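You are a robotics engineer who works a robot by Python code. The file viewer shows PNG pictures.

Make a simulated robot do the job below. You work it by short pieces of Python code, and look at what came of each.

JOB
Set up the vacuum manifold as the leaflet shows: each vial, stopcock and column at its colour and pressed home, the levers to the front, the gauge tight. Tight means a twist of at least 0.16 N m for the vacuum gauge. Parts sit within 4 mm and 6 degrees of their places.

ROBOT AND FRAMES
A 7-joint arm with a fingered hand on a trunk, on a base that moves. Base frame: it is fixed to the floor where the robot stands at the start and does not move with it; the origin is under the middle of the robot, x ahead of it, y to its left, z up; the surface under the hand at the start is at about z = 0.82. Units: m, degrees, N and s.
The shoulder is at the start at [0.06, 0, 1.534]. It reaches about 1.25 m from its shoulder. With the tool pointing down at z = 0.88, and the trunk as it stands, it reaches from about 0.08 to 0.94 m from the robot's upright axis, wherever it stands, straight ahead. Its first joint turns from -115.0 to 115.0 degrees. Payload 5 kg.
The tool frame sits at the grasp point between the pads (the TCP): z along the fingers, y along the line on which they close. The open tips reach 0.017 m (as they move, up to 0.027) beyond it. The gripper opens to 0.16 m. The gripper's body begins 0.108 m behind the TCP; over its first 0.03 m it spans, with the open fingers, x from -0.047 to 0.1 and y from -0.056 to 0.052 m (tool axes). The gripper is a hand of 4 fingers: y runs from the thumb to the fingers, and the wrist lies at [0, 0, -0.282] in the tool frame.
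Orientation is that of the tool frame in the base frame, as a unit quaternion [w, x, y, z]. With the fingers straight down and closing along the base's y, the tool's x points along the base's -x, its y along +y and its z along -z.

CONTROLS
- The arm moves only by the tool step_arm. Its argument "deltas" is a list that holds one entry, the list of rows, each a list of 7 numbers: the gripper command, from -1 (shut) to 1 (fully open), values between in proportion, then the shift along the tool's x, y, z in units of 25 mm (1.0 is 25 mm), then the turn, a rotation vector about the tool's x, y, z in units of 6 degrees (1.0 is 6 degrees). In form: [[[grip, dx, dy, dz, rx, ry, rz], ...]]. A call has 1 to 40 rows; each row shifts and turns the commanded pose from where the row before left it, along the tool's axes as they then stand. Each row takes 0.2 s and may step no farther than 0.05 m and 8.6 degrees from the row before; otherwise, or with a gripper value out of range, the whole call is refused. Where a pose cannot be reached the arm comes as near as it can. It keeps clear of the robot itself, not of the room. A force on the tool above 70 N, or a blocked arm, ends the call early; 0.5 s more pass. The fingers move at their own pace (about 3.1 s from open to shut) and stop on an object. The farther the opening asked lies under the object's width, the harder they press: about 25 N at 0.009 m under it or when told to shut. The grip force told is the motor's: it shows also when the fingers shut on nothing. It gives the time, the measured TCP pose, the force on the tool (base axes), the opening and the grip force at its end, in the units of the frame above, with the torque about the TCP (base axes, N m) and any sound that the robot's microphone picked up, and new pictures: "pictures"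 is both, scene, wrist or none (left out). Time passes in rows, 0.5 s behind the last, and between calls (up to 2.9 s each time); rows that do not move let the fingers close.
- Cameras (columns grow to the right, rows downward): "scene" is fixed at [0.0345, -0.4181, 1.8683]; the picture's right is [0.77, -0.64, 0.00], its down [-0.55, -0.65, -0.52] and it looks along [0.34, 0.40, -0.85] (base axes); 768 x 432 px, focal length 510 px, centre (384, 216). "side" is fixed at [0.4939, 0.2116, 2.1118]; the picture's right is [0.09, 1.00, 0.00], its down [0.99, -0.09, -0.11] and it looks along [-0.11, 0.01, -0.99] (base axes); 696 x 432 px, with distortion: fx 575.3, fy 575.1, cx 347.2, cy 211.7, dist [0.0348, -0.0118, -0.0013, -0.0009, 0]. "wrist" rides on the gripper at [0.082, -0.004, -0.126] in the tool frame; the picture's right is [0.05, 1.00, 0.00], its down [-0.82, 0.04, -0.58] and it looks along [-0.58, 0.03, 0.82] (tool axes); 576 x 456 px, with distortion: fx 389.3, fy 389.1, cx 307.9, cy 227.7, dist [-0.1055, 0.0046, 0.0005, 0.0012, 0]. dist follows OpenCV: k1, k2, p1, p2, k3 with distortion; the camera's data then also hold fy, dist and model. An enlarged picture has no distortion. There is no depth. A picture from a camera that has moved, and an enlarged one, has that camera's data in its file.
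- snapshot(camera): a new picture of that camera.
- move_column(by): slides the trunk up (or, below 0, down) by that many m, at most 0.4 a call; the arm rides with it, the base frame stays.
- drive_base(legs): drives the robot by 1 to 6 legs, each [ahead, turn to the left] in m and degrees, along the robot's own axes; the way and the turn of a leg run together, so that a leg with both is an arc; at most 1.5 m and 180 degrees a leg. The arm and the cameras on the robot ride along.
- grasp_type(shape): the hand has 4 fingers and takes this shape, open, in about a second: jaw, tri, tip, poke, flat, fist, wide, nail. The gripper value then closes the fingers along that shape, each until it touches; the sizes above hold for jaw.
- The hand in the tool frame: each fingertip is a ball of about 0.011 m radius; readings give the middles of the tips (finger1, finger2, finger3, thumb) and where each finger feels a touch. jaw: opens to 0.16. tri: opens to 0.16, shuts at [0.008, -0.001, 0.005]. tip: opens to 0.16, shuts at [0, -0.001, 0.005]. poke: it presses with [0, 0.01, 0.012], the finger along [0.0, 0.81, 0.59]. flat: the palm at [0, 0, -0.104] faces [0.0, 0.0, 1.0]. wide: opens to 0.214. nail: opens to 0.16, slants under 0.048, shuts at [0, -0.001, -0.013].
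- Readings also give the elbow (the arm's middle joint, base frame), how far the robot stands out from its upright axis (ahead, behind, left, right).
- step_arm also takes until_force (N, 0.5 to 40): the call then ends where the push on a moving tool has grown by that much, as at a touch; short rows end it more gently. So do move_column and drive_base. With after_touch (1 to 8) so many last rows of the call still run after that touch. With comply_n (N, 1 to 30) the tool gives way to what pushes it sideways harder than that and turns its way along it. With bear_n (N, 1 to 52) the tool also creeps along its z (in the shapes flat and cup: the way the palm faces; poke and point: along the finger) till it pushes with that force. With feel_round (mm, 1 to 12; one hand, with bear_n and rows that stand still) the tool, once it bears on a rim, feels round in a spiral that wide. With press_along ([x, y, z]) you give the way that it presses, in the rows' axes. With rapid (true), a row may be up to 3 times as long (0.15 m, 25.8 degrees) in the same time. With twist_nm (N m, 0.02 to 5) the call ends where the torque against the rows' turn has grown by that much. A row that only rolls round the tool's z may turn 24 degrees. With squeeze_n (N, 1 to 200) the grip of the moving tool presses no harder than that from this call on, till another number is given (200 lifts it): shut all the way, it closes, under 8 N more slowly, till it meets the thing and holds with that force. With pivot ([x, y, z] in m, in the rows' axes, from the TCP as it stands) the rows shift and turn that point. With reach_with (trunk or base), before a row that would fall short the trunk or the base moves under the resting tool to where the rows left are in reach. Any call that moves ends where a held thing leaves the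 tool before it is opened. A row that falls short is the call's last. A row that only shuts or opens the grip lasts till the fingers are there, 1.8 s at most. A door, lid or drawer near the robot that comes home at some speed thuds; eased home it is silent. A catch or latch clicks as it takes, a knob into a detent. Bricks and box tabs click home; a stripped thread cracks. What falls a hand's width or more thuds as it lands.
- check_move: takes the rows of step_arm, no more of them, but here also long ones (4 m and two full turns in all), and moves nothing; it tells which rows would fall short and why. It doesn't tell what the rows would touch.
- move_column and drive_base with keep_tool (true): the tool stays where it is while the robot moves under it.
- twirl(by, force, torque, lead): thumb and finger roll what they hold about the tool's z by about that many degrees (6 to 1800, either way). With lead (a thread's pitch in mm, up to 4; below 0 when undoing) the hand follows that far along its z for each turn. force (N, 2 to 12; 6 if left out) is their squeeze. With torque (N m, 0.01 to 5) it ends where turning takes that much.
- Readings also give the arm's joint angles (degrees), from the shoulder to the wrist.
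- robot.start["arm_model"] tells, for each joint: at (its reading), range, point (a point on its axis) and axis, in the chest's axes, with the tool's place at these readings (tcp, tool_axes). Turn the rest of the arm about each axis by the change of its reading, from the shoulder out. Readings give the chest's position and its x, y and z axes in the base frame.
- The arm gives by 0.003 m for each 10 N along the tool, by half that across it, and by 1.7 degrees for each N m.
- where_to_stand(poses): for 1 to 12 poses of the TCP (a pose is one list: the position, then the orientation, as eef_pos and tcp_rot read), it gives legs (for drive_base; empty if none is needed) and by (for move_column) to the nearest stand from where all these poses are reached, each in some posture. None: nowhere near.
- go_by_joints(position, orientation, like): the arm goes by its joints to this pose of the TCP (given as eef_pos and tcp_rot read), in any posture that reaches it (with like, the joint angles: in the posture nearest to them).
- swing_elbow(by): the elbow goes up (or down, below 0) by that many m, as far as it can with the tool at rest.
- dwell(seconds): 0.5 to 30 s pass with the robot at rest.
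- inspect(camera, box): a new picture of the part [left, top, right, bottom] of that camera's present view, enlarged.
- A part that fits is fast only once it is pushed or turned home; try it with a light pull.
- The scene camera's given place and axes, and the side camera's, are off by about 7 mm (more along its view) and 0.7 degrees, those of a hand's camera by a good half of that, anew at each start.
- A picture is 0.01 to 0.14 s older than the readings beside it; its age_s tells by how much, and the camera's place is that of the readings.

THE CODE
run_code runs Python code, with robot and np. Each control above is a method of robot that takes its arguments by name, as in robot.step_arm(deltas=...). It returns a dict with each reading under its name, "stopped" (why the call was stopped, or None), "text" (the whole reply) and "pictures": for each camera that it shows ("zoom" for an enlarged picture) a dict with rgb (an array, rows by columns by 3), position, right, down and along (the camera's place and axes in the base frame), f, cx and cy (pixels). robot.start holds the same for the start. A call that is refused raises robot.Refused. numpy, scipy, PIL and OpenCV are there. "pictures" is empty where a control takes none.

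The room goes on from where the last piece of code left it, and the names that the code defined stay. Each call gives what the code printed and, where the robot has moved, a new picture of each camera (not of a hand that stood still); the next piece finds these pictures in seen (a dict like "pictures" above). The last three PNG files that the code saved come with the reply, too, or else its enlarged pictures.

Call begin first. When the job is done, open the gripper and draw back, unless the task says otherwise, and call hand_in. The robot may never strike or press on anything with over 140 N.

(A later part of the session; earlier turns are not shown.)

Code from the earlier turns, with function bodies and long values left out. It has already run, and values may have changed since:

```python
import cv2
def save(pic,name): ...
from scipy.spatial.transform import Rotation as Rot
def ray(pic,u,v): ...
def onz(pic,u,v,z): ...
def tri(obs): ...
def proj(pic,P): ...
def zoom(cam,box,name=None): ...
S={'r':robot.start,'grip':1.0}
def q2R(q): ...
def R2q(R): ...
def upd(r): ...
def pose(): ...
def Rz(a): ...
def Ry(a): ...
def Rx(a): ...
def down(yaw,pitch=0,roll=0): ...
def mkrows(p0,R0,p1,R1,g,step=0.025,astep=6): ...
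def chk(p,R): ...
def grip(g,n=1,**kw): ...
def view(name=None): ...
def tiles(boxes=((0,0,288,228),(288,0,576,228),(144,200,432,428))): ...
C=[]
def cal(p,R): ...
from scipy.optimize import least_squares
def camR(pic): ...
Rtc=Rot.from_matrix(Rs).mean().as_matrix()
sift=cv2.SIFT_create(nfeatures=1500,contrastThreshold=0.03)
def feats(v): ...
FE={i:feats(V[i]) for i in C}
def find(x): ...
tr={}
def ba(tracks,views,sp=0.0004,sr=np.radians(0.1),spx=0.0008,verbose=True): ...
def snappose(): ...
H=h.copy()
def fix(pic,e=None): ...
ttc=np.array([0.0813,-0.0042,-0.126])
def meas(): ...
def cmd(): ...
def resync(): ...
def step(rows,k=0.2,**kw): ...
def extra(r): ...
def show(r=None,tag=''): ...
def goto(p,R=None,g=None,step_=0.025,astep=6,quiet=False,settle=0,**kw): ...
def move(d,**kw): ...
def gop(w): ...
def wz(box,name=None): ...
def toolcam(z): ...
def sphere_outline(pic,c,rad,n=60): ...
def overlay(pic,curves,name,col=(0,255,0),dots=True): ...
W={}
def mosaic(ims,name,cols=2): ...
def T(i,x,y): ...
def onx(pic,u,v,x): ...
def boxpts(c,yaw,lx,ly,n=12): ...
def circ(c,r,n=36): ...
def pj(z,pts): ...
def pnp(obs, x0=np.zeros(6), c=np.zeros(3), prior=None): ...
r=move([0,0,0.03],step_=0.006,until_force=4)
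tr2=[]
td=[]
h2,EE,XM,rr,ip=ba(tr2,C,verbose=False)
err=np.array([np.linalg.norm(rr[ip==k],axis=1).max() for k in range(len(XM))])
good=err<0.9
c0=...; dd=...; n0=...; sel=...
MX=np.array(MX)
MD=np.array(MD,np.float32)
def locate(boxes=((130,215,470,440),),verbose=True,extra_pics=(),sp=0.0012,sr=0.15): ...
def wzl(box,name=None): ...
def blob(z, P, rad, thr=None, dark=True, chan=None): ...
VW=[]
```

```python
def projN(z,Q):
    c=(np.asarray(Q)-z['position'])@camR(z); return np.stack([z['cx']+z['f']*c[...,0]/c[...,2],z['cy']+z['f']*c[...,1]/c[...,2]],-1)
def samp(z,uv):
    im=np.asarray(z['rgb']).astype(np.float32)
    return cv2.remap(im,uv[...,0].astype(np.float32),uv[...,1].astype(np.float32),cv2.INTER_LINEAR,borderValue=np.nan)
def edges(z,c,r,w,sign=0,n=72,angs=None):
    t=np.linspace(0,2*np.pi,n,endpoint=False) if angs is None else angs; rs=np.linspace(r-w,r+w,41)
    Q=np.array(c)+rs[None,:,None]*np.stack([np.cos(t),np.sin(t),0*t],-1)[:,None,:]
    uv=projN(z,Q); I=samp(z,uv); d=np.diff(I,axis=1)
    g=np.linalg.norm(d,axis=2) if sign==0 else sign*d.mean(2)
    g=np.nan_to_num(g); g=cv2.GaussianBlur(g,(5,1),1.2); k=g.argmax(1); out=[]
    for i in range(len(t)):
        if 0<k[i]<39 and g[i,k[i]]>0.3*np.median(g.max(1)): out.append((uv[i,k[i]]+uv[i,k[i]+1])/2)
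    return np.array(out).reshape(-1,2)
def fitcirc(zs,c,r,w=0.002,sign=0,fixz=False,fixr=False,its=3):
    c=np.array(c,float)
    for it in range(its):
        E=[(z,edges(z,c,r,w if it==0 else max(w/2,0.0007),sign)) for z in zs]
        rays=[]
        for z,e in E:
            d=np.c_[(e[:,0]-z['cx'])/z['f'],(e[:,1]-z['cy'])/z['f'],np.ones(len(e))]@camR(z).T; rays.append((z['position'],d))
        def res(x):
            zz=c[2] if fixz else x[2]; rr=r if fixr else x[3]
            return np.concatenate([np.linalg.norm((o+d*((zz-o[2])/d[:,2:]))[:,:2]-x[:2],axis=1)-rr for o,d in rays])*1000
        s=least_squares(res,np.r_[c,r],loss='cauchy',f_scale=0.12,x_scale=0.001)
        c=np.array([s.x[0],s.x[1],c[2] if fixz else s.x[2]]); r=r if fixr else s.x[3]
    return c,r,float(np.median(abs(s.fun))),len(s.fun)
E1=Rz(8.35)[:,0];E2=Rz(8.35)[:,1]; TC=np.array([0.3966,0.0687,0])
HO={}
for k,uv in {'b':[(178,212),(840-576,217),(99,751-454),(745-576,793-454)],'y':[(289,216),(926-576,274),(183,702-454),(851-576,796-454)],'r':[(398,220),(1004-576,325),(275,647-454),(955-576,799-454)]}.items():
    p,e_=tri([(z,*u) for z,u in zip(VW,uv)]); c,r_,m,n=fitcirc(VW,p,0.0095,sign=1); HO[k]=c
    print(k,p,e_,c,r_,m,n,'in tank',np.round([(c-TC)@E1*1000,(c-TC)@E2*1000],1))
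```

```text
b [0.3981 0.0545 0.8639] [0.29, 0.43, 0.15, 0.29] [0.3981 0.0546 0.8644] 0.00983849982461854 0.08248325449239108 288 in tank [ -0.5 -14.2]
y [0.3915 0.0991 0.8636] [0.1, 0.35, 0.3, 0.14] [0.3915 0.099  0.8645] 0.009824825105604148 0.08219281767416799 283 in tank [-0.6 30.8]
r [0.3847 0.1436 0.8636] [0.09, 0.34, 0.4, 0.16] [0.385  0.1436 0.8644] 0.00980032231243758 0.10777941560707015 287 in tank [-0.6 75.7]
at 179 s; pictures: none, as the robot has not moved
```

```python
goto([0.39,-0.10,1.0],down(8.35),g=1.0)
VT=[]
for p,R in [([0.385,-0.22,0.96],down(8.35)),([0.41,-0.26,0.96],down(50)),([0.39,-0.16,0.97],down(-35)),([0.40,-0.22,0.94],down(8.35,-22))]:
    goto(p,R,g=1.0,settle=3); locate(boxes=((130,215,470,440),(290,150,520,400))); VT.append([wzl([130,0,350,174+60]),wzl([270,0,490,174+60]),wzl([130,140,350,374]),wzl([270,140,490,374]),wzl([110,0,500,380])])
mosaic([v[4] for v in VT],'a.png')
```

```text
t 181.0 p [0.3911, -0.1008, 1.0013] ypr [ 8.4 -0.1  0.1] err [ 1.1 -0.8  1.3] F [-0.7, -0.4, -0.6] T [-0.04, -0.02, -0.02] op 0.1599 ff 0.0 stop None 
 t 183.0 p [0.3849, -0.2209, 0.9602] ypr [ 8.3 -0.1  0.1] err [-0.1 -0.9  0.2] F [-0.08, -0.26, -0.12] T [0.02, 0.03, -0.01] op 0.1599 ff 0.0 stop None 
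locate n 153 inl 147 med 0.28 drot [ 0.06 -0.01  0.02] tcp [ 0.3847 -0.2206  0.9608] vs cmd [-0.3 -0.4  0.8]
 t 185.0 p [0.4099, -0.2602, 0.9596] ypr [50.3 -0.2 -0.1] err [-0.1 -0.2 -0.4] F [-0.06, 0.14, 0.12] T [-0.02, -0.02, -0.03] op 0.1599 ff 0.0 stop None 
locate n 138 inl 117 med 0.46 drot [-0.1  -0.03  0.03] tcp [ 0.4104 -0.2598  0.9607] vs cmd [0.4 0.2 0.8]
 t 188.7 p [0.389, -0.1595, 0.9692] ypr [-34.9   0.2  -0.1] err [-1.   0.5 -0.8] F [0.16, 0.04, 0.06] T [-0.02, -0.02, 0.03] op 0.1599 ff 0.1 stop None 
locate n 106 inl 103 med 0.35 drot [-0.03 -0.02 -0.01] tcp [ 0.3898 -0.159   0.9707] vs cmd [-0.   0.9  0.9]
 t 191.3 p [0.3997, -0.2192, 0.9399] ypr [  8.6 -22.1   0.1] err [-0.3  0.8 -0.1] F [0.03, -0.03, -0.14] T [0.0, -0.04, 0.0] op 0.1599 ff 0.0 stop None 
locate n 298 inl 268 med 0.37 drot [-0.09  0.04  0.02] tcp [ 0.4005 -0.2193  0.9407] vs cmd [0.6 0.5 0.7]
at 191 s; pictures: scene, wrist, side, a.png
```

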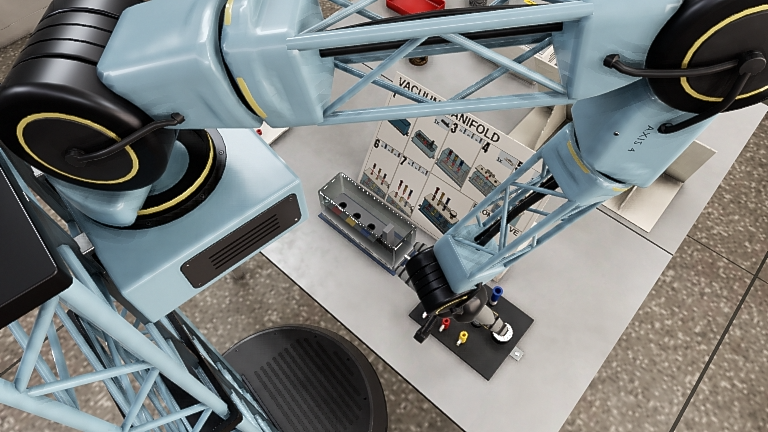

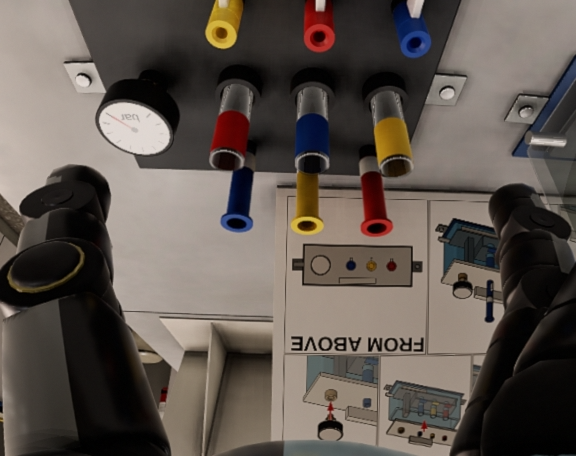

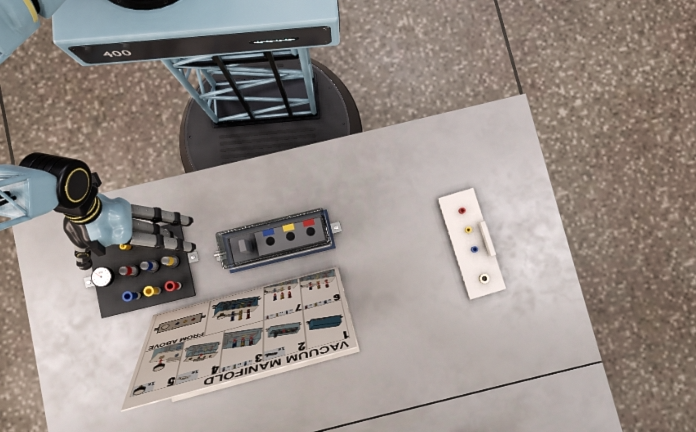

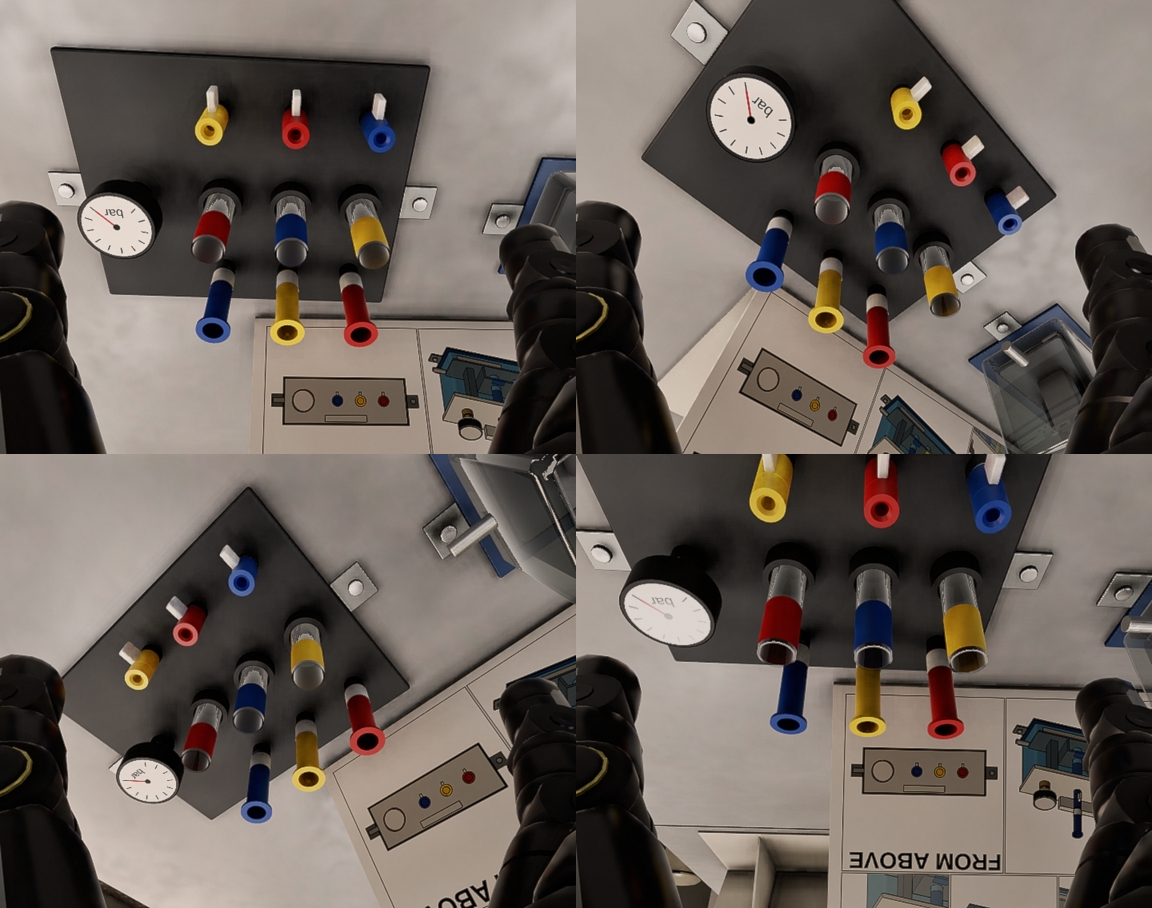

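```python
def M4(k,x,y): return (VT[k][4],x-576*(k%2),y-454*(k//2))
items={'sy':([(209,131),(907,114),(137,677),(768,504)],0.0075),'sr':([(296,135),(962,173),(186,634),(882,510)],0.0075),'sb':([(381,138),(1010,224),(241,583),(993,516)],0.0075),
'vr':([(208,249),(832,208),(197,760),(777,652)],0.0085),'vb':([(292,251),(893,259),(249,720),(874,656)],0.0085),'vy':([(374,254),(945,304),(308,677),(968,659)],0.0085),
'cb':([(213,329),(765,276),(256,811),(789,724)],0.0105),'cy':([(288,331),(826,319),(309,778),(868,726)],0.0105),'cr':([(361,333),(879,356),(367,741),(946,729)],0.0105),
'g':([(116.5,227),(751,120),(147.5,781),(668,616)],0.021)}
PT={}
for k,(uvs,r0) in items.items():
    p,e_=tri([M4(i,*u) for i,u in enumerate(uvs)])
    zs=[]
    for v in VT:
        best=None
        for z in v[:4]:
            u=proj(z,p); m=min(u[0],576-u[0],u[1],454-u[1])
            if best is None or m>best[0]: best=(m,z)
        zs.append(best[1])
    c,r_,m,n=fitcirc(zs,p,r0,w=0.0015); PT[k]=c
    print(k,p,e_,c,round(r_,4),round(m,2),n,'tank frame',np.round([(c-TC)@E1*1000,(c-TC)@E2*1000],1))
print('tray corners',tri([M4(0,429,67),M4(1,1055,194),M4(2,248,488)]))
mosaic([VT[3][0],VT[3][1],VT[0][0],VT[1][1]],'a.png')
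```

```text
sy [ 0.3801 -0.2622  0.8636] [0.38, 0.24, 0.5, 0.32] [ 0.3801 -0.2623  0.8655] 0.007 0.09 257 tank frame [ -64.4 -325.1]
sr [ 0.3736 -0.2177  0.8642] [0.15, 0.41, 0.36, 0.39] [ 0.3735 -0.2179  0.8655] 0.007 0.09 282 tank frame [ -64.5 -280.2]
sb [ 0.3667 -0.1736  0.8652] [0.18, 0.11, 0.4, 0.28] [ 0.3669 -0.1735  0.8656] 0.007 0.1 280 tank frame [ -64.5 -235.3]
vr [ 0.4347 -0.2542  0.8914] [0.1, 0.79, 0.72, 0.15] [ 0.4345 -0.2544  0.8917] 0.0092 0.18 244 tank frame [  -9.5 -325.2]
vb [ 0.4277 -0.2095  0.8914] [0.3, 0.87, 0.6, 0.55] [ 0.4279 -0.2099  0.8917] 0.0091 0.14 252 tank frame [  -9.5 -280.2]
vy [ 0.421  -0.1655  0.8921] [0.52, 0.48, 1.18, 0.39] [ 0.4214 -0.1653  0.8917] 0.0091 0.14 247 tank frame [  -9.5 -235.1]
cb [ 0.4883 -0.2461  0.8957] [0.18, 0.25, 0.15, 0.46] [ 0.4888 -0.2463  0.8962] 0.0105 0.13 269 tank frame [  45.4 -325. ]
cy [ 0.4823 -0.2014  0.8952] [0.3, 0.18, 0.24, 0.16] [ 0.4823 -0.2019  0.8962] 0.0105 0.1 286 tank frame [  45.5 -280.1]
cr [ 0.4752 -0.1574  0.8957] [0.37, 0.29, 0.38, 0.32] [ 0.4757 -0.1574  0.8962] 0.0104 0.1 267 tank frame [  45.4 -235.2]
g [ 0.4423 -0.3087  0.8715] [0.16, 0.06, 0.02, 0.11] [ 0.4418 -0.3097  0.8715] 0.0206 0.21 248 tank frame [ -10.2 -381. ]
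tray corners (array([ 0.334 , -0.1493,  0.8256]), [0.47, 0.45, 0.25])
at 191 s; pictures: a.png
```

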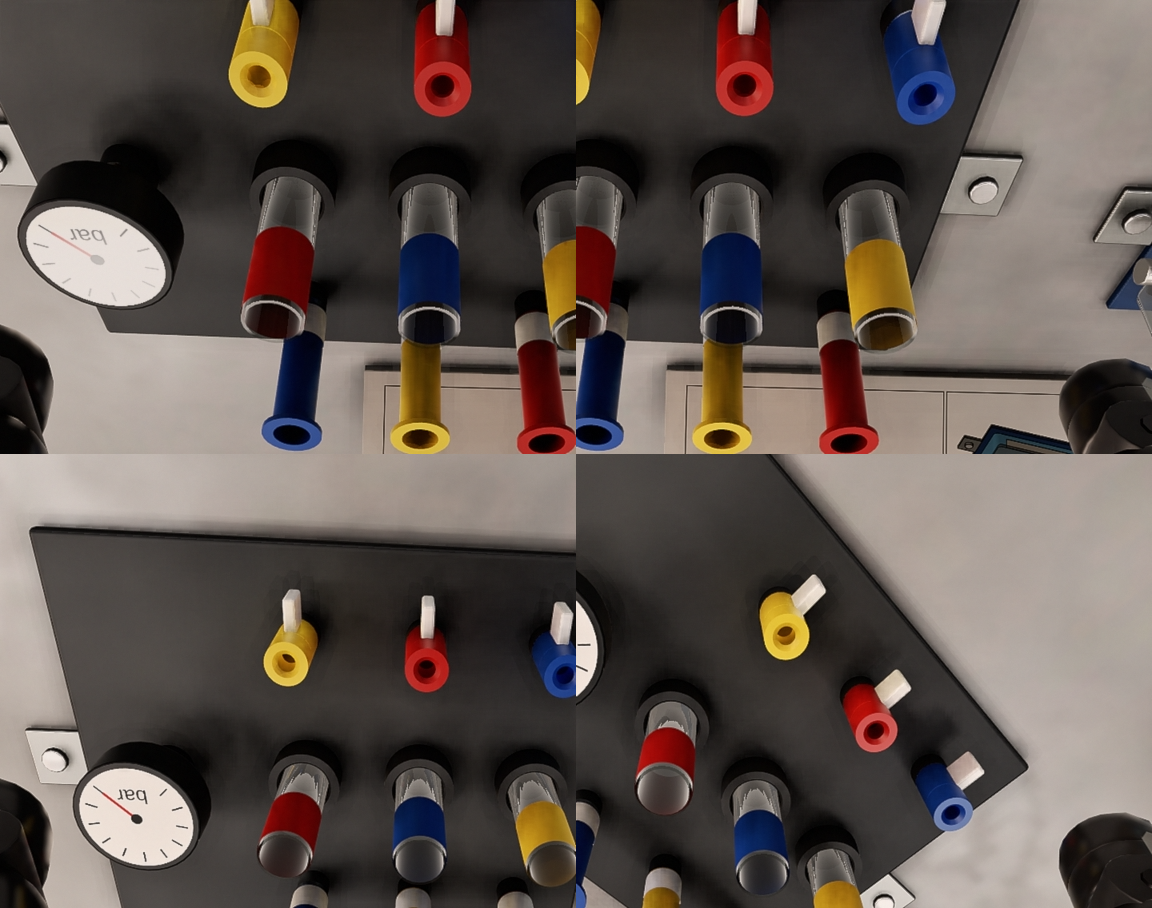

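```python
def bright(z,g=0.45): return (255*(np.asarray(z['rgb']).astype(float)/255)**g).astype(np.uint8)
goto([0.39,-0.15,1.0],down(8.35))
goto([0.43,0.10,0.97],down(8.35,10),settle=3); locate()
z1=wzl([200,20,420,150]); 
z2=wzl([180,250,330,400]); z3=wzl([300,250,450,400]); z4=wzl([150,150,330,300])
mosaic([bright(z1),bright(W['post'],0.6)],'a.png')
goto([0.45,0.03,1.06],down(8.35,-15),settle=3)
save(seen['wrist'],'x.png')
zs=[zoom('wrist',b) for b in ([150,150,300,270],[270,150,420,270],[150,250,300,370],[270,250,420,370])]
mosaic([np.asarray(z['rgb'])[::-1,::-1] for z in zs[::-1]],'b.png')
```

```text
t 192.6 p [0.3908, -0.15, 1.0007] ypr [ 8.5 -0.1 -0.1] err [0.8 0.  0.7] F [0.1, -0.2, -0.1] T [0.02, 0.01, 0.02] op 0.1599 ff 0.1 stop None 
 t 195.7 p [0.4301, 0.1009, 0.9716] ypr [ 8.4  9.8 -0.1] err [0.1 0.9 1.6] F [-0.05, -0.03, 0.1] T [-0.01, -0.03, 0.0] op 0.1599 ff 0.0 stop None 
locate n 78 inl 64 med 0.42 drot [-0.03  0.09  0.02] tcp [0.4297 0.1006 0.9713] vs cmd [-0.3  0.4  1. ]
 t 197.4 p [0.4508, 0.0297, 1.06] ypr [  8.3 -15.   -0.1] err [ 0.8 -0.3  0. ] F [0.33, -0.2, 0.36] T [0.01, -0.03, -0.02] op 0.1599 ff 0.0 stop None
at 197 s; pictures: scene, wrist, side, a.png, x.png, b.png
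```

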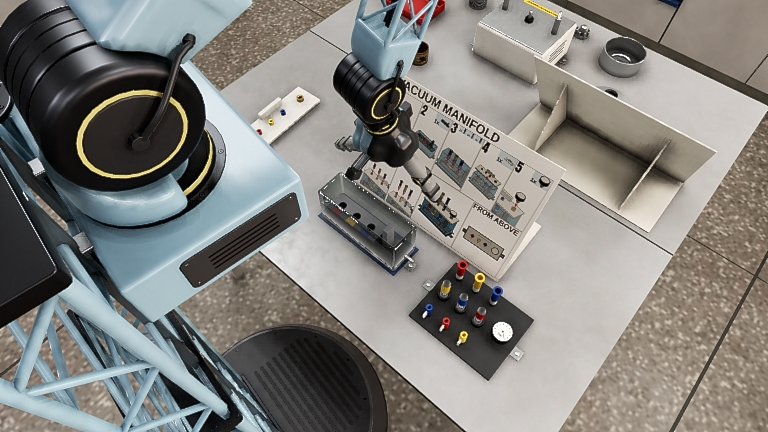

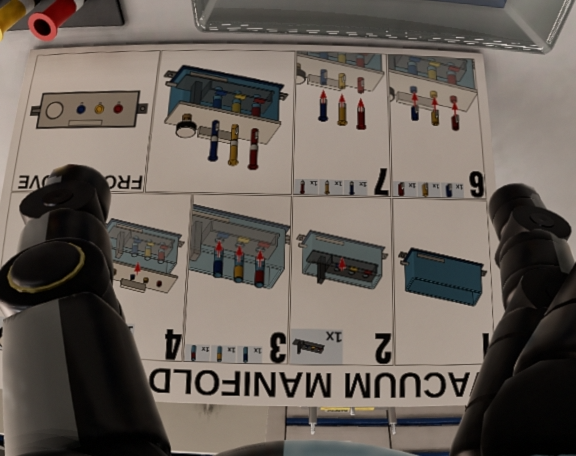

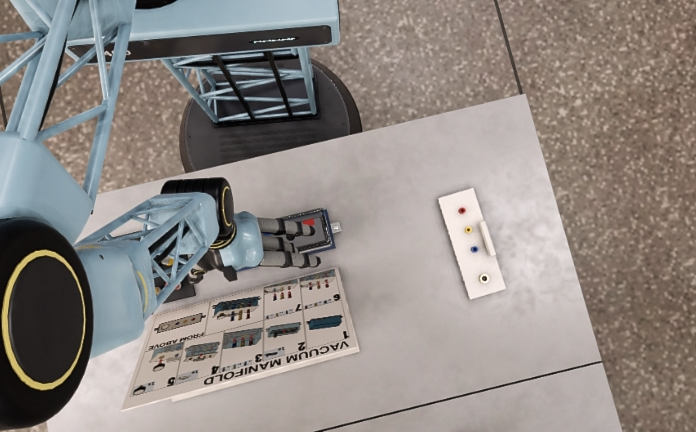

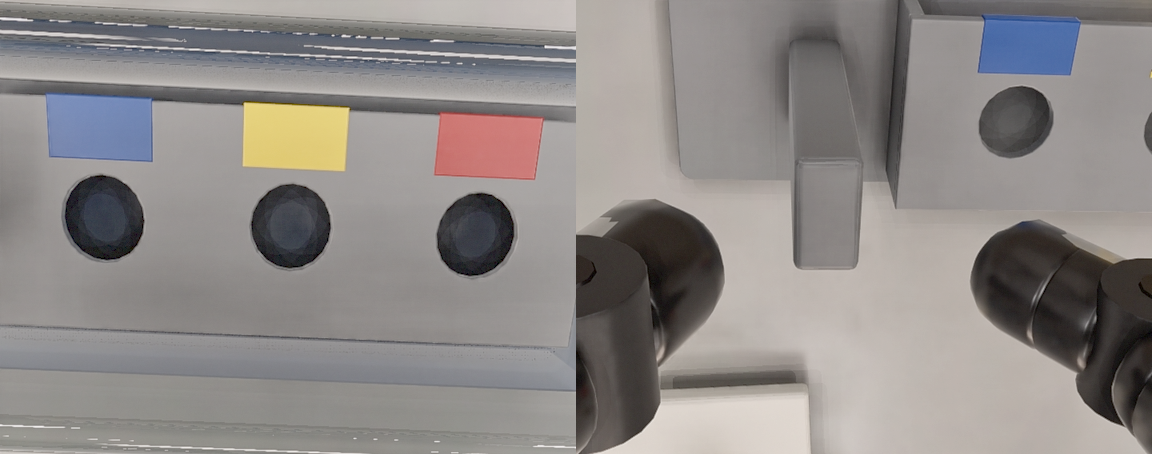

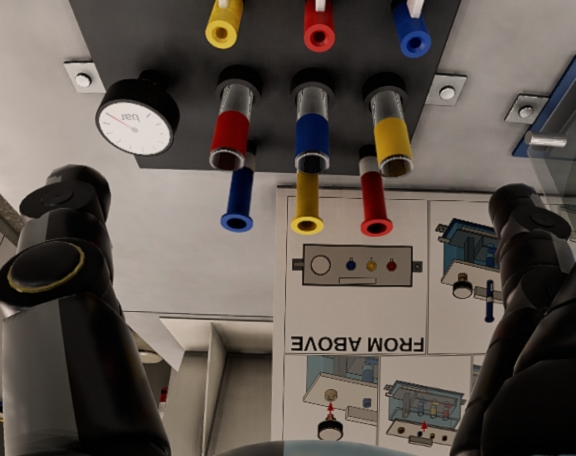

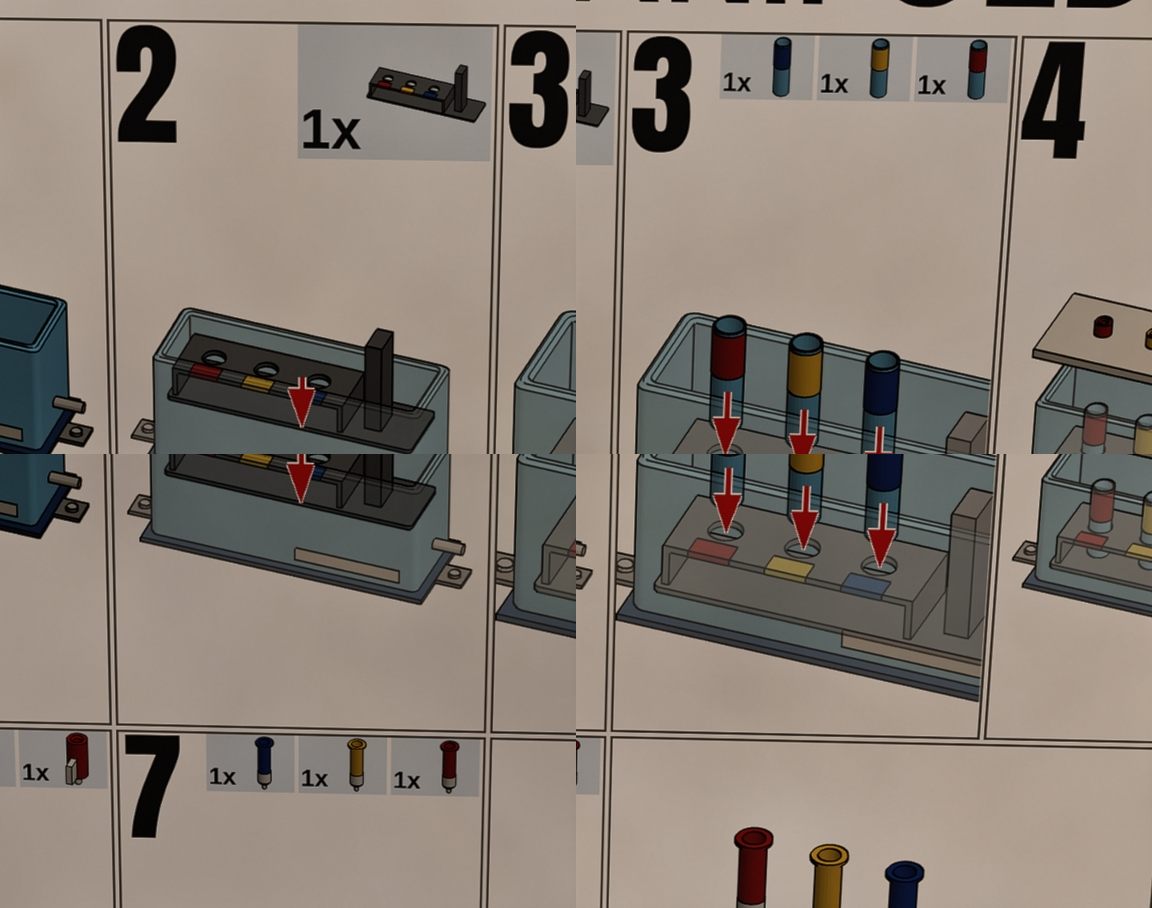

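```python
zs=[zoom('wrist',b) for b in ([20,50,160,170],[150,55,300,175],[290,45,400,200],[385,45,495,200])]
mosaic([np.asarray(z['rgb'])[::-1,::-1] for z in zs[::-1]],'a.png')
goto([0.46,-0.10,1.06],down(8.35,-15),settle=3)
zs=[zoom('wrist',b) for b in ([120,190,270,350],[230,190,380,350])]
mosaic([np.asarray(z['rgb'])[::-1,::-1] for z in zs[::-1]],'b.png')
```

```text
t 199.4 p [0.4604, -0.1007, 1.0592] ypr [  8.4 -15.   -0.2] err [ 0.4 -0.7 -0.8] F [-0.25, -0.36, 0.14] T [0.02, 0.03, -0.01] op 0.1599 ff 0.0 stop None
at 199 s; pictures: scene, wrist, side, a.png, b.png
```

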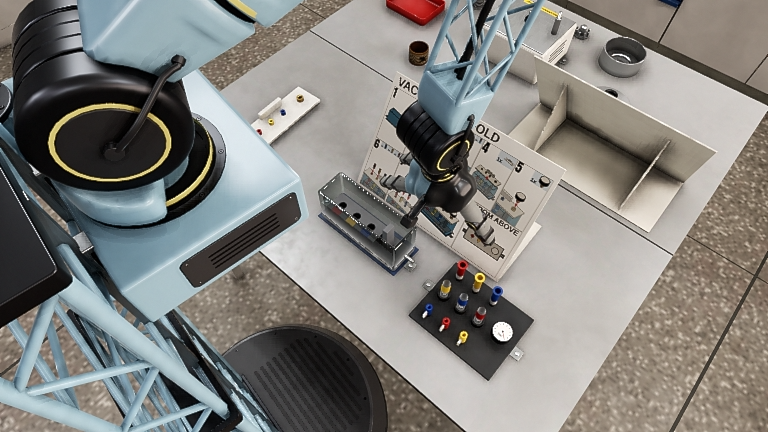

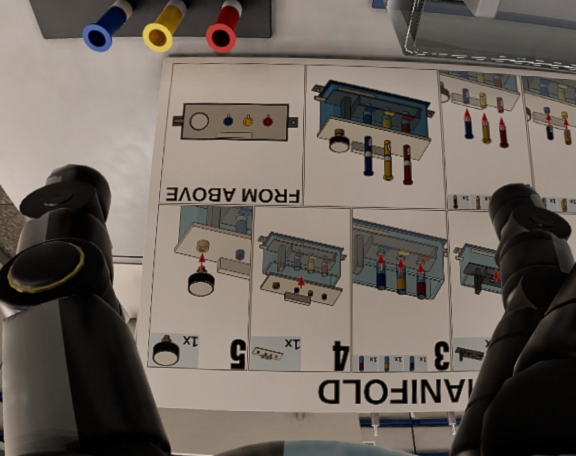

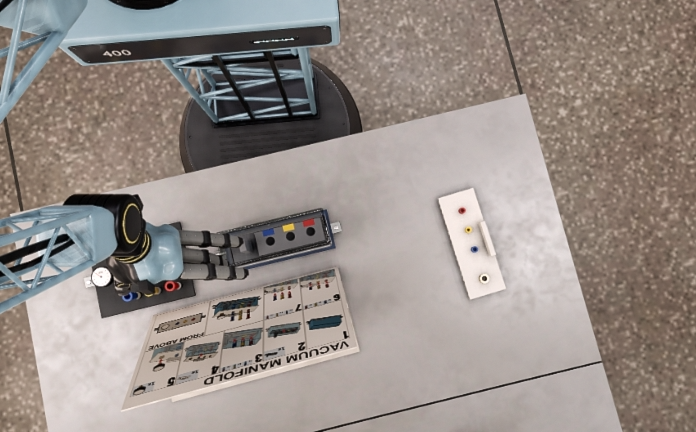

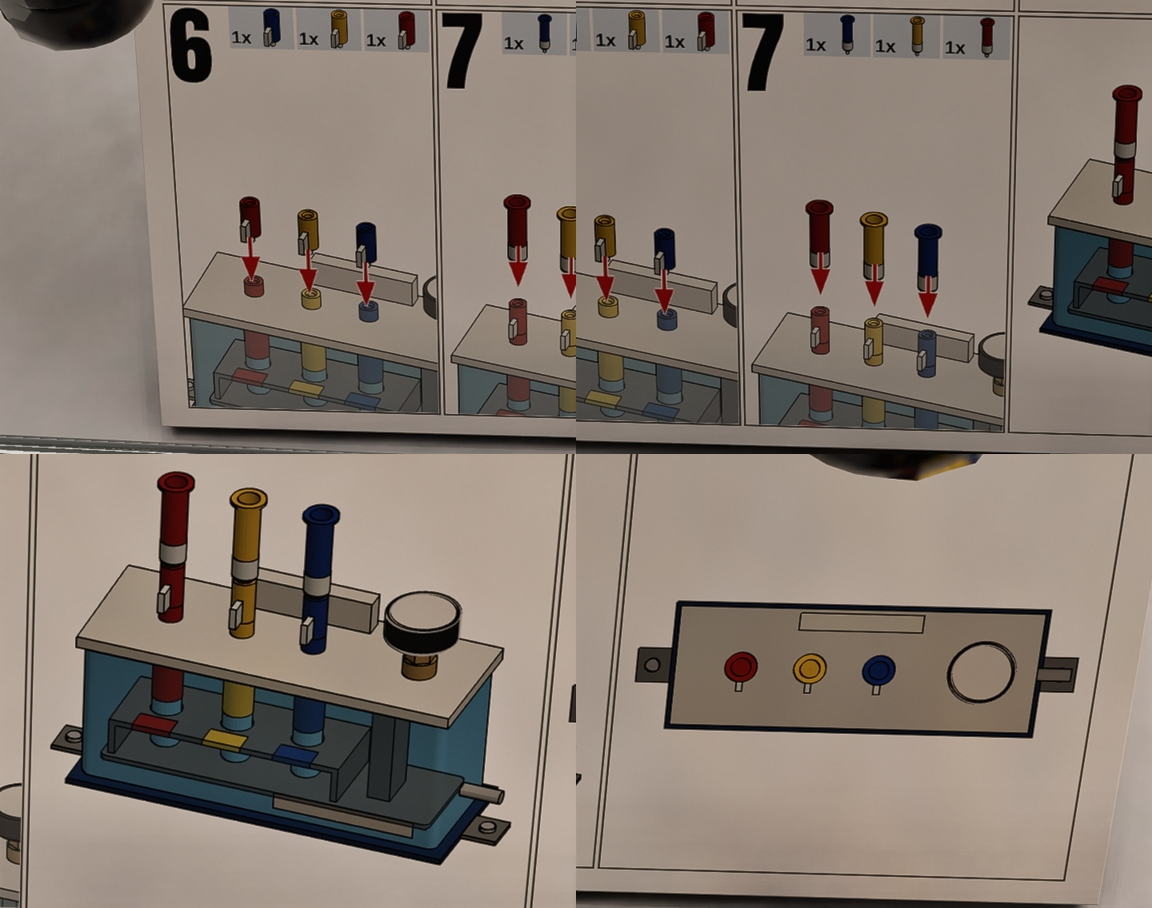

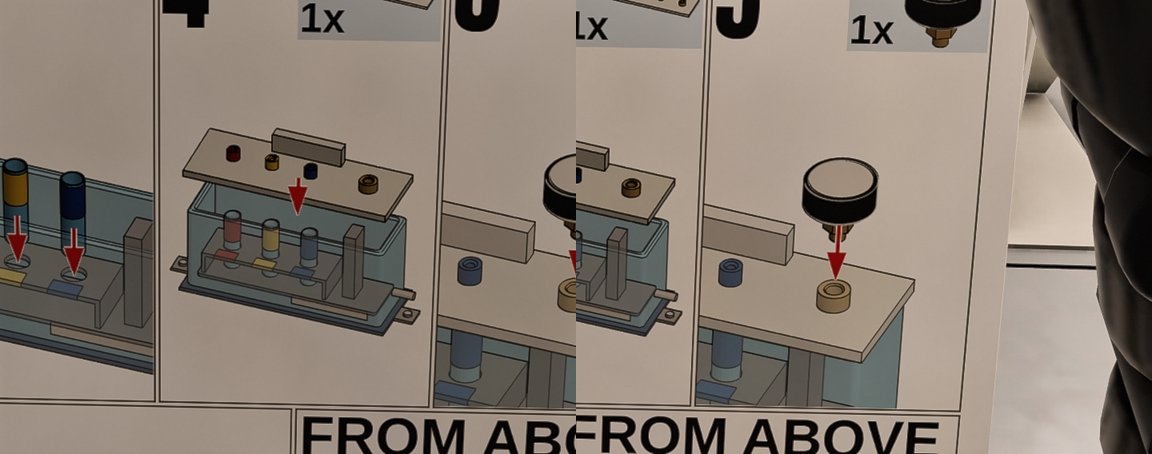

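```python
def servo(p,R,tol=0.0003,atol=0.35,n=4,boxes=((130,215,470,440),),verbose=True,**kw):
    p=np.array(p,float)
    for i in range(n+1):
        e=locate(boxes=boxes,verbose=False)
        if not e.any(): print('no fix'); return False
        d=p-S['vp']; rv=Rot.from_matrix(R@S['vR'].T).as_rotvec()
        if verbose: print('  servo',np.round(d*1000,2),np.round(np.degrees(rv),2))
        if (np.linalg.norm(d[:2])<tol and abs(d[2])<0.001 and np.degrees(np.linalg.norm(rv))<atol) or i==n: break
        p0,R0=cmd(); Rn=Rot.from_rotvec(rv).as_matrix()@R0 if np.degrees(np.linalg.norm(rv))>atol*0.7 else R0
        r=step(mkrows(p0,R0,p0+d,Rn,S['grip'],0.005,2)+[[S['grip'],0,0,0,0,0,0]]*2,k=0,**kw)
        if r['stopped']: show(r); return False
    S['cp'],S['cR']=S['vp'].copy(),S['vR'].copy(); return True
def pinchpt(R,dz=0.005): return R@np.array([0,0,dz])
LB=((130,215,470,440),(290,150,520,400))
Rv=down(63,0,-5)
tgt=PT['vy']+[0,0,-0.007]-pinchpt(Rv)
goto([0.41,-0.15,1.0],down(40),g=gop(0.028))
goto(tgt+[0,0,0.06],Rv)
goto(tgt+[0,0,0.025],Rv,step_=0.01,settle=2)
servo(tgt+[0,0,0.025],Rv,boxes=LB)
z=wzl([200,100,420,280]); overlay(z,[pj(z,circ(PT['vy'],0.009))],'a.png')
print(S['r']['fingertips'],S['r']['joint angles'])
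```

```text
t 201.0 p [0.4107, -0.1507, 0.9998] ypr [40.  -0.   0.1] err [ 0.7 -0.7 -0.2] F [0.3, -0.2, -0.3] T [0.01, -0.02, 0.0] op 0.0857 ff 0.0 stop None 
 t 202.6 p [0.4215, -0.1642, 0.9508] ypr [63.3  0.1  5.2] err [-0.2  1.3  1.1] F [0.4, -1.2, 0.4] T [-0.03, -0.02, -0.01] op 0.0305 ff 1.4 stop None 
 t 204.2 p [0.4212, -0.1646, 0.9132] ypr [63.2  0.1  5.3] err [-0.5  0.9 -1.5] F [0.32, 0.36, 0.22] T [-0.01, -0.02, 0.02] op 0.0279 ff 0.0 stop None 
  servo [ 0.02  0.09 -0.71] [ 0.07 -0.27 -0.05]
[[0.03, 0.1224, -0.0134], [-0.0008, 0.0248, 0.0057], [-0.0297, 0.123, -0.0146], [-0.0001, -0.0265, 0.0038]] [16.6, 71.8, -7.5, 122.0, -42.5, -11.4, -130.8]
at 204 s; pictures: scene, wrist, side, a.png
```

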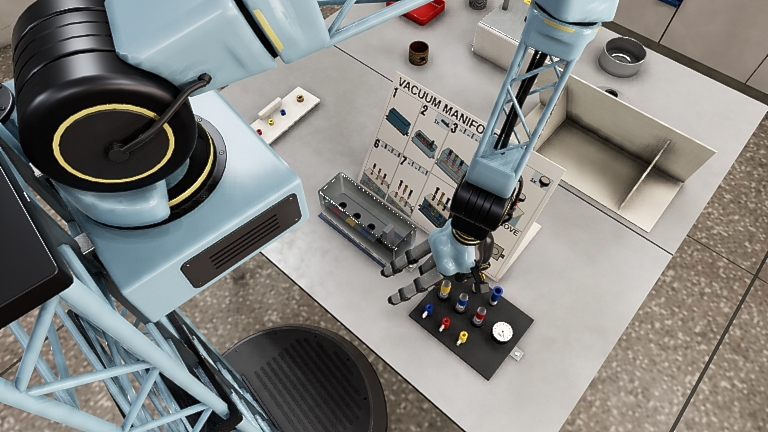

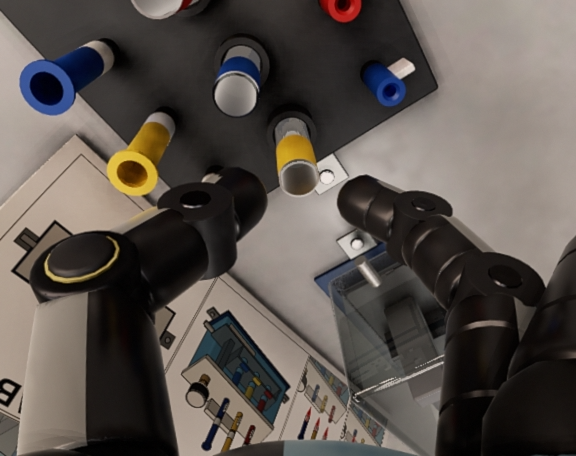

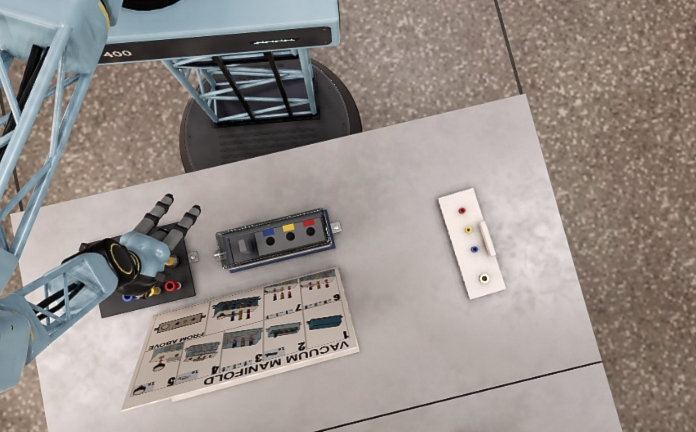

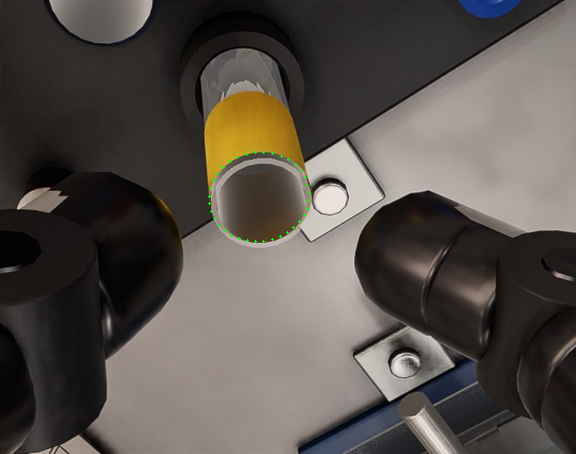

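```python
goto(tgt,Rv,g=gop(0.025),step_=0.004,until_force=2.5,settle=2)
if not S['r']['stopped']:
    servo(tgt,Rv,boxes=LB)
    r=grip(-1,8,squeeze_n=4); show(r); print(r['fingertips'])
    locate(boxes=LB); W['g0']=wzl([220,90,400,250]); GP=(S['vp'].copy(),S['vR'].copy())
    move([0,0,0.03],step_=0.004,settle=2)
    locate(boxes=LB); W['g1']=wzl([220,90,400,250])
    mosaic([W['g0'],W['g1']],'a.png'); print(S['r']['fingertips'])
    zoom('scene',[400,230,500,320],'b.png')
```

```text
t 206.2 p [0.4206, -0.166, 0.8881] ypr [63.1 -0.3  4.5] err [-1.1 -0.5 -1.6] F [0.05, -0.4, -0.08] T [0.02, -0.03, 0.02] op 0.0258 ff 0.0 stop None 
  servo [0.1  0.39 0.56] [ 0.01  0.56 -0.14]
  servo [ 0.2   0.12 -0.6 ] [ 0.04 -0.22  0.4 ]
  servo [ 0.01 -0.44  0.97] [ 0.02 -0.18 -0.09]
  servo [-0.14 -0.14  0.05] [-0.08 -0.2  -0.12]
 t 211.1 p [0.421, -0.1646, 0.8891] ypr [63.1  0.   5.2] err [-0.9  0.8 -0.6] F [-0.35, 0.05, 0.02] T [0.03, -0.02, -0.04] op 0.0138 ff 4.0 stop None touch: [-, [0.0002, 0.009, 0.0059], -, [0.0019, -0.0086, 0.0058]]
[[0.0297, 0.106, -0.0009], [0.001, 0.0165, 0.007], [-0.0303, 0.1074, -0.0021], [0.0002, -0.0208, 0.0041]]
locate n 22 inl 18 med 0.72 drot [ 0.03 -0.04 -0.05] tcp [ 0.422  -0.1651  0.8894] vs cmd [ 0.2  0.3 -0.3]
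 t 213.3 p [0.4227, -0.1652, 0.9195] ypr [63.1  0.   5.2] err [ 0.8  0.2 -0.2] F [0.38, 0.5, 0.3] T [0.02, -0.01, -0.03] op 0.0146 ff 3.4 stop None touch: [-, [0.0004, 0.0091, 0.005], -, [0.0022, -0.0098, 0.0054]]
locate n 50 inl 37 med 0.67 drot [ 0.03 -0.01 -0.07] tcp [ 0.4228 -0.1654  0.9194] vs cmd [ 0.7 -0.1 -0.2]
[[0.0297, 0.106, -0.0009], [0.0, 0.0172, 0.0061], [-0.0293, 0.1057, -0.0015], [0.0002, -0.0208, 0.0041]]
at 213 s; pictures: scene, wrist, side, a.png, b.png
```

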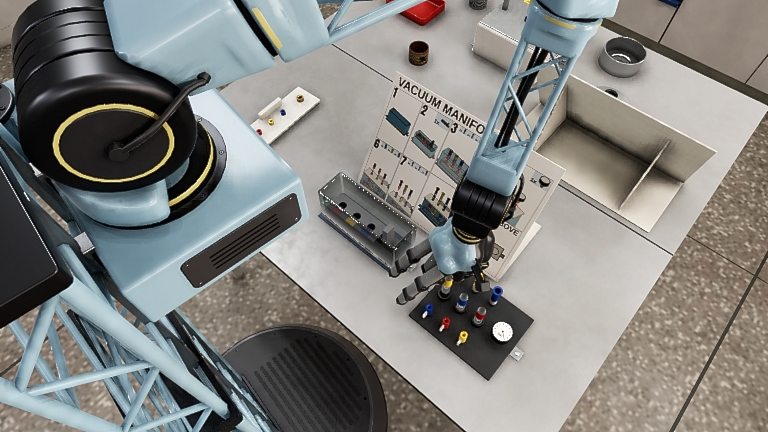

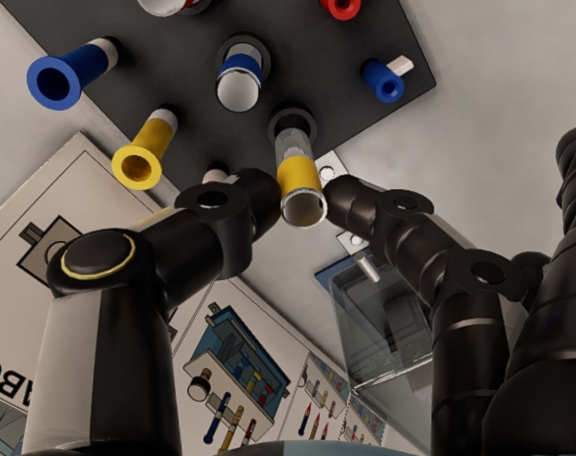

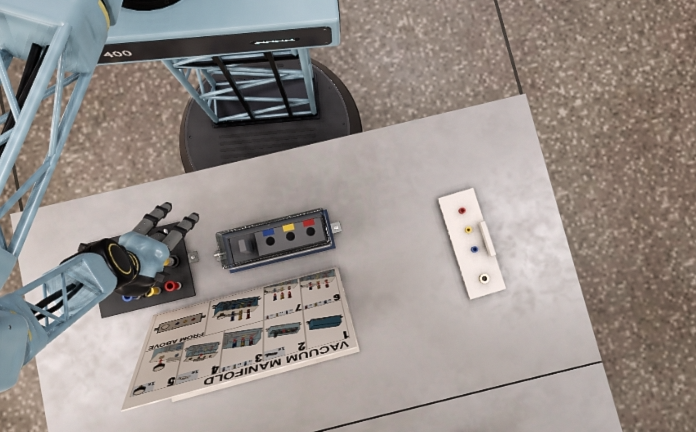

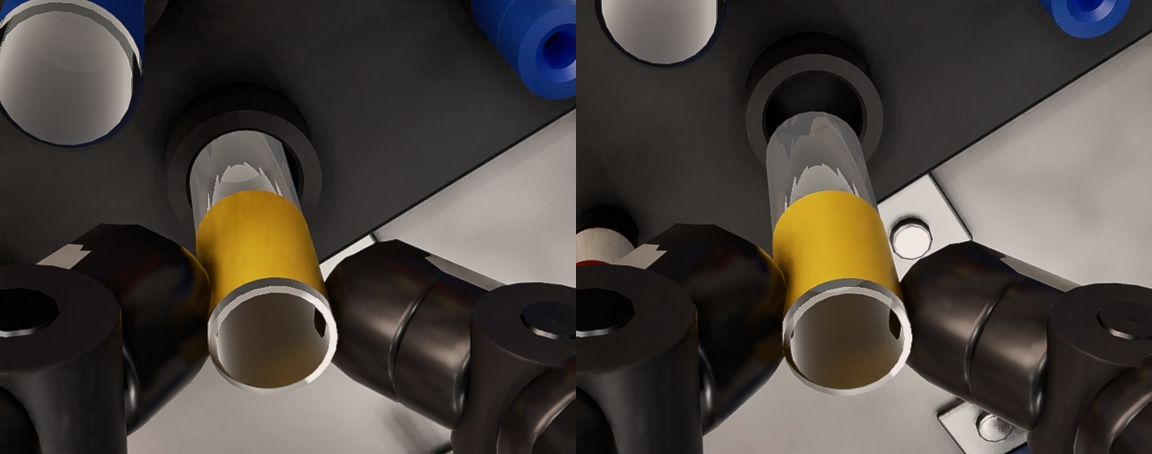

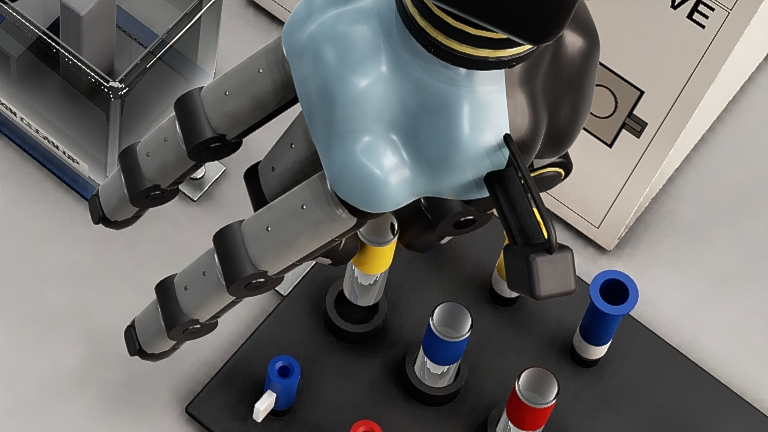

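```python
def oncyl(z,u,v,c,r):
    o,d=ray(z,u,v); a=d[:2]@d[:2]; b=2*(o[:2]-c[:2])@d[:2]; cc=(o[:2]-c[:2])@(o[:2]-c[:2])-r*r
    t=(-b-np.sqrt(b*b-4*a*cc))/(2*a); return o+t*d
z=VT[3][0]
print([oncyl(z,*u,PT[k],0.0091)[2] for k,u in (('vr',(283,227)),('vr',(275,296)),('vb',(430,233)),('vb',(430,302)))])
goto([0.42,-0.165,1.005],step_=0.015)
Rp=down(8.35,0,-5)
goto([0.40,-0.02,1.01],Rp,step_=0.02)
hy=np.array([*HO['y'][:2],0])
goto(hy+[0,0,1.005],Rp,step_=0.02)
goto(hy+[0,0,0.96],Rp,step_=0.008,settle=2)
locate(); W['h1']=wzl([230,60,380,240],'a.png'); zoom('scene',[330,170,400,240],'b.png')
```

```text
[np.float64(0.8638638379318065), np.float64(0.8919678217235207), np.float64(0.8637580680259567), np.float64(0.8921040331060602)]
 t 215.1 p [0.4203, -0.1662, 1.0049] ypr [63.1  0.   5.2] err [ 0.3 -1.2 -0.1] F [-0.8, 0.0, -0.5] T [0.0, 0.03, 0.01] op 0.0146 ff 4.1 stop None touch: [-, [0.0004, 0.0092, 0.0052], -, [0.0014, -0.0086, 0.0044]]
 t 217.6 p [0.3997, -0.0183, 1.0087] ypr [ 8.7 -0.1  4.9] err [-0.3  1.7 -1.3] F [0.5, 0.4, -0.2] T [-0.06, 0.0, 0.03] op 0.0146 ff 3.7 stop None touch: [-, [0.0004, 0.0097, 0.0051], -, [0.0018, -0.0086, 0.0051]]
 t 219.3 p [0.391, 0.098, 1.0053] ypr [ 8.4 -0.   5.2] err [-0.5 -1.   0.3] F [0.8, -0.3, 0.4] T [0.04, 0.01, -0.01] op 0.0146 ff 3.4 stop None touch: [-, [-0.0001, 0.0095, 0.005], -, [0.0022, -0.0088, 0.0049]]
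 t 221.1 p [0.3899, 0.0996, 0.959] ypr [ 8.4 -0.   5.2] err [-1.6  0.6 -1. ] F [-0.15, -0.43, -0.29] T [-0.01, 0.03, 0.01] op 0.0146 ff 3.8 stop None touch: [-, [-0.0006, 0.0086, 0.0041], -, [0.0016, -0.0088, 0.0051]]
locate n 36 inl 33 med 0.29 drot [-0.06 -0.03 -0.05] tcp [0.3909 0.0994 0.9595] vs cmd [-0.3  0.2 -0.3]
at 221 s; pictures: scene, wrist, side, a.png, b.png
```

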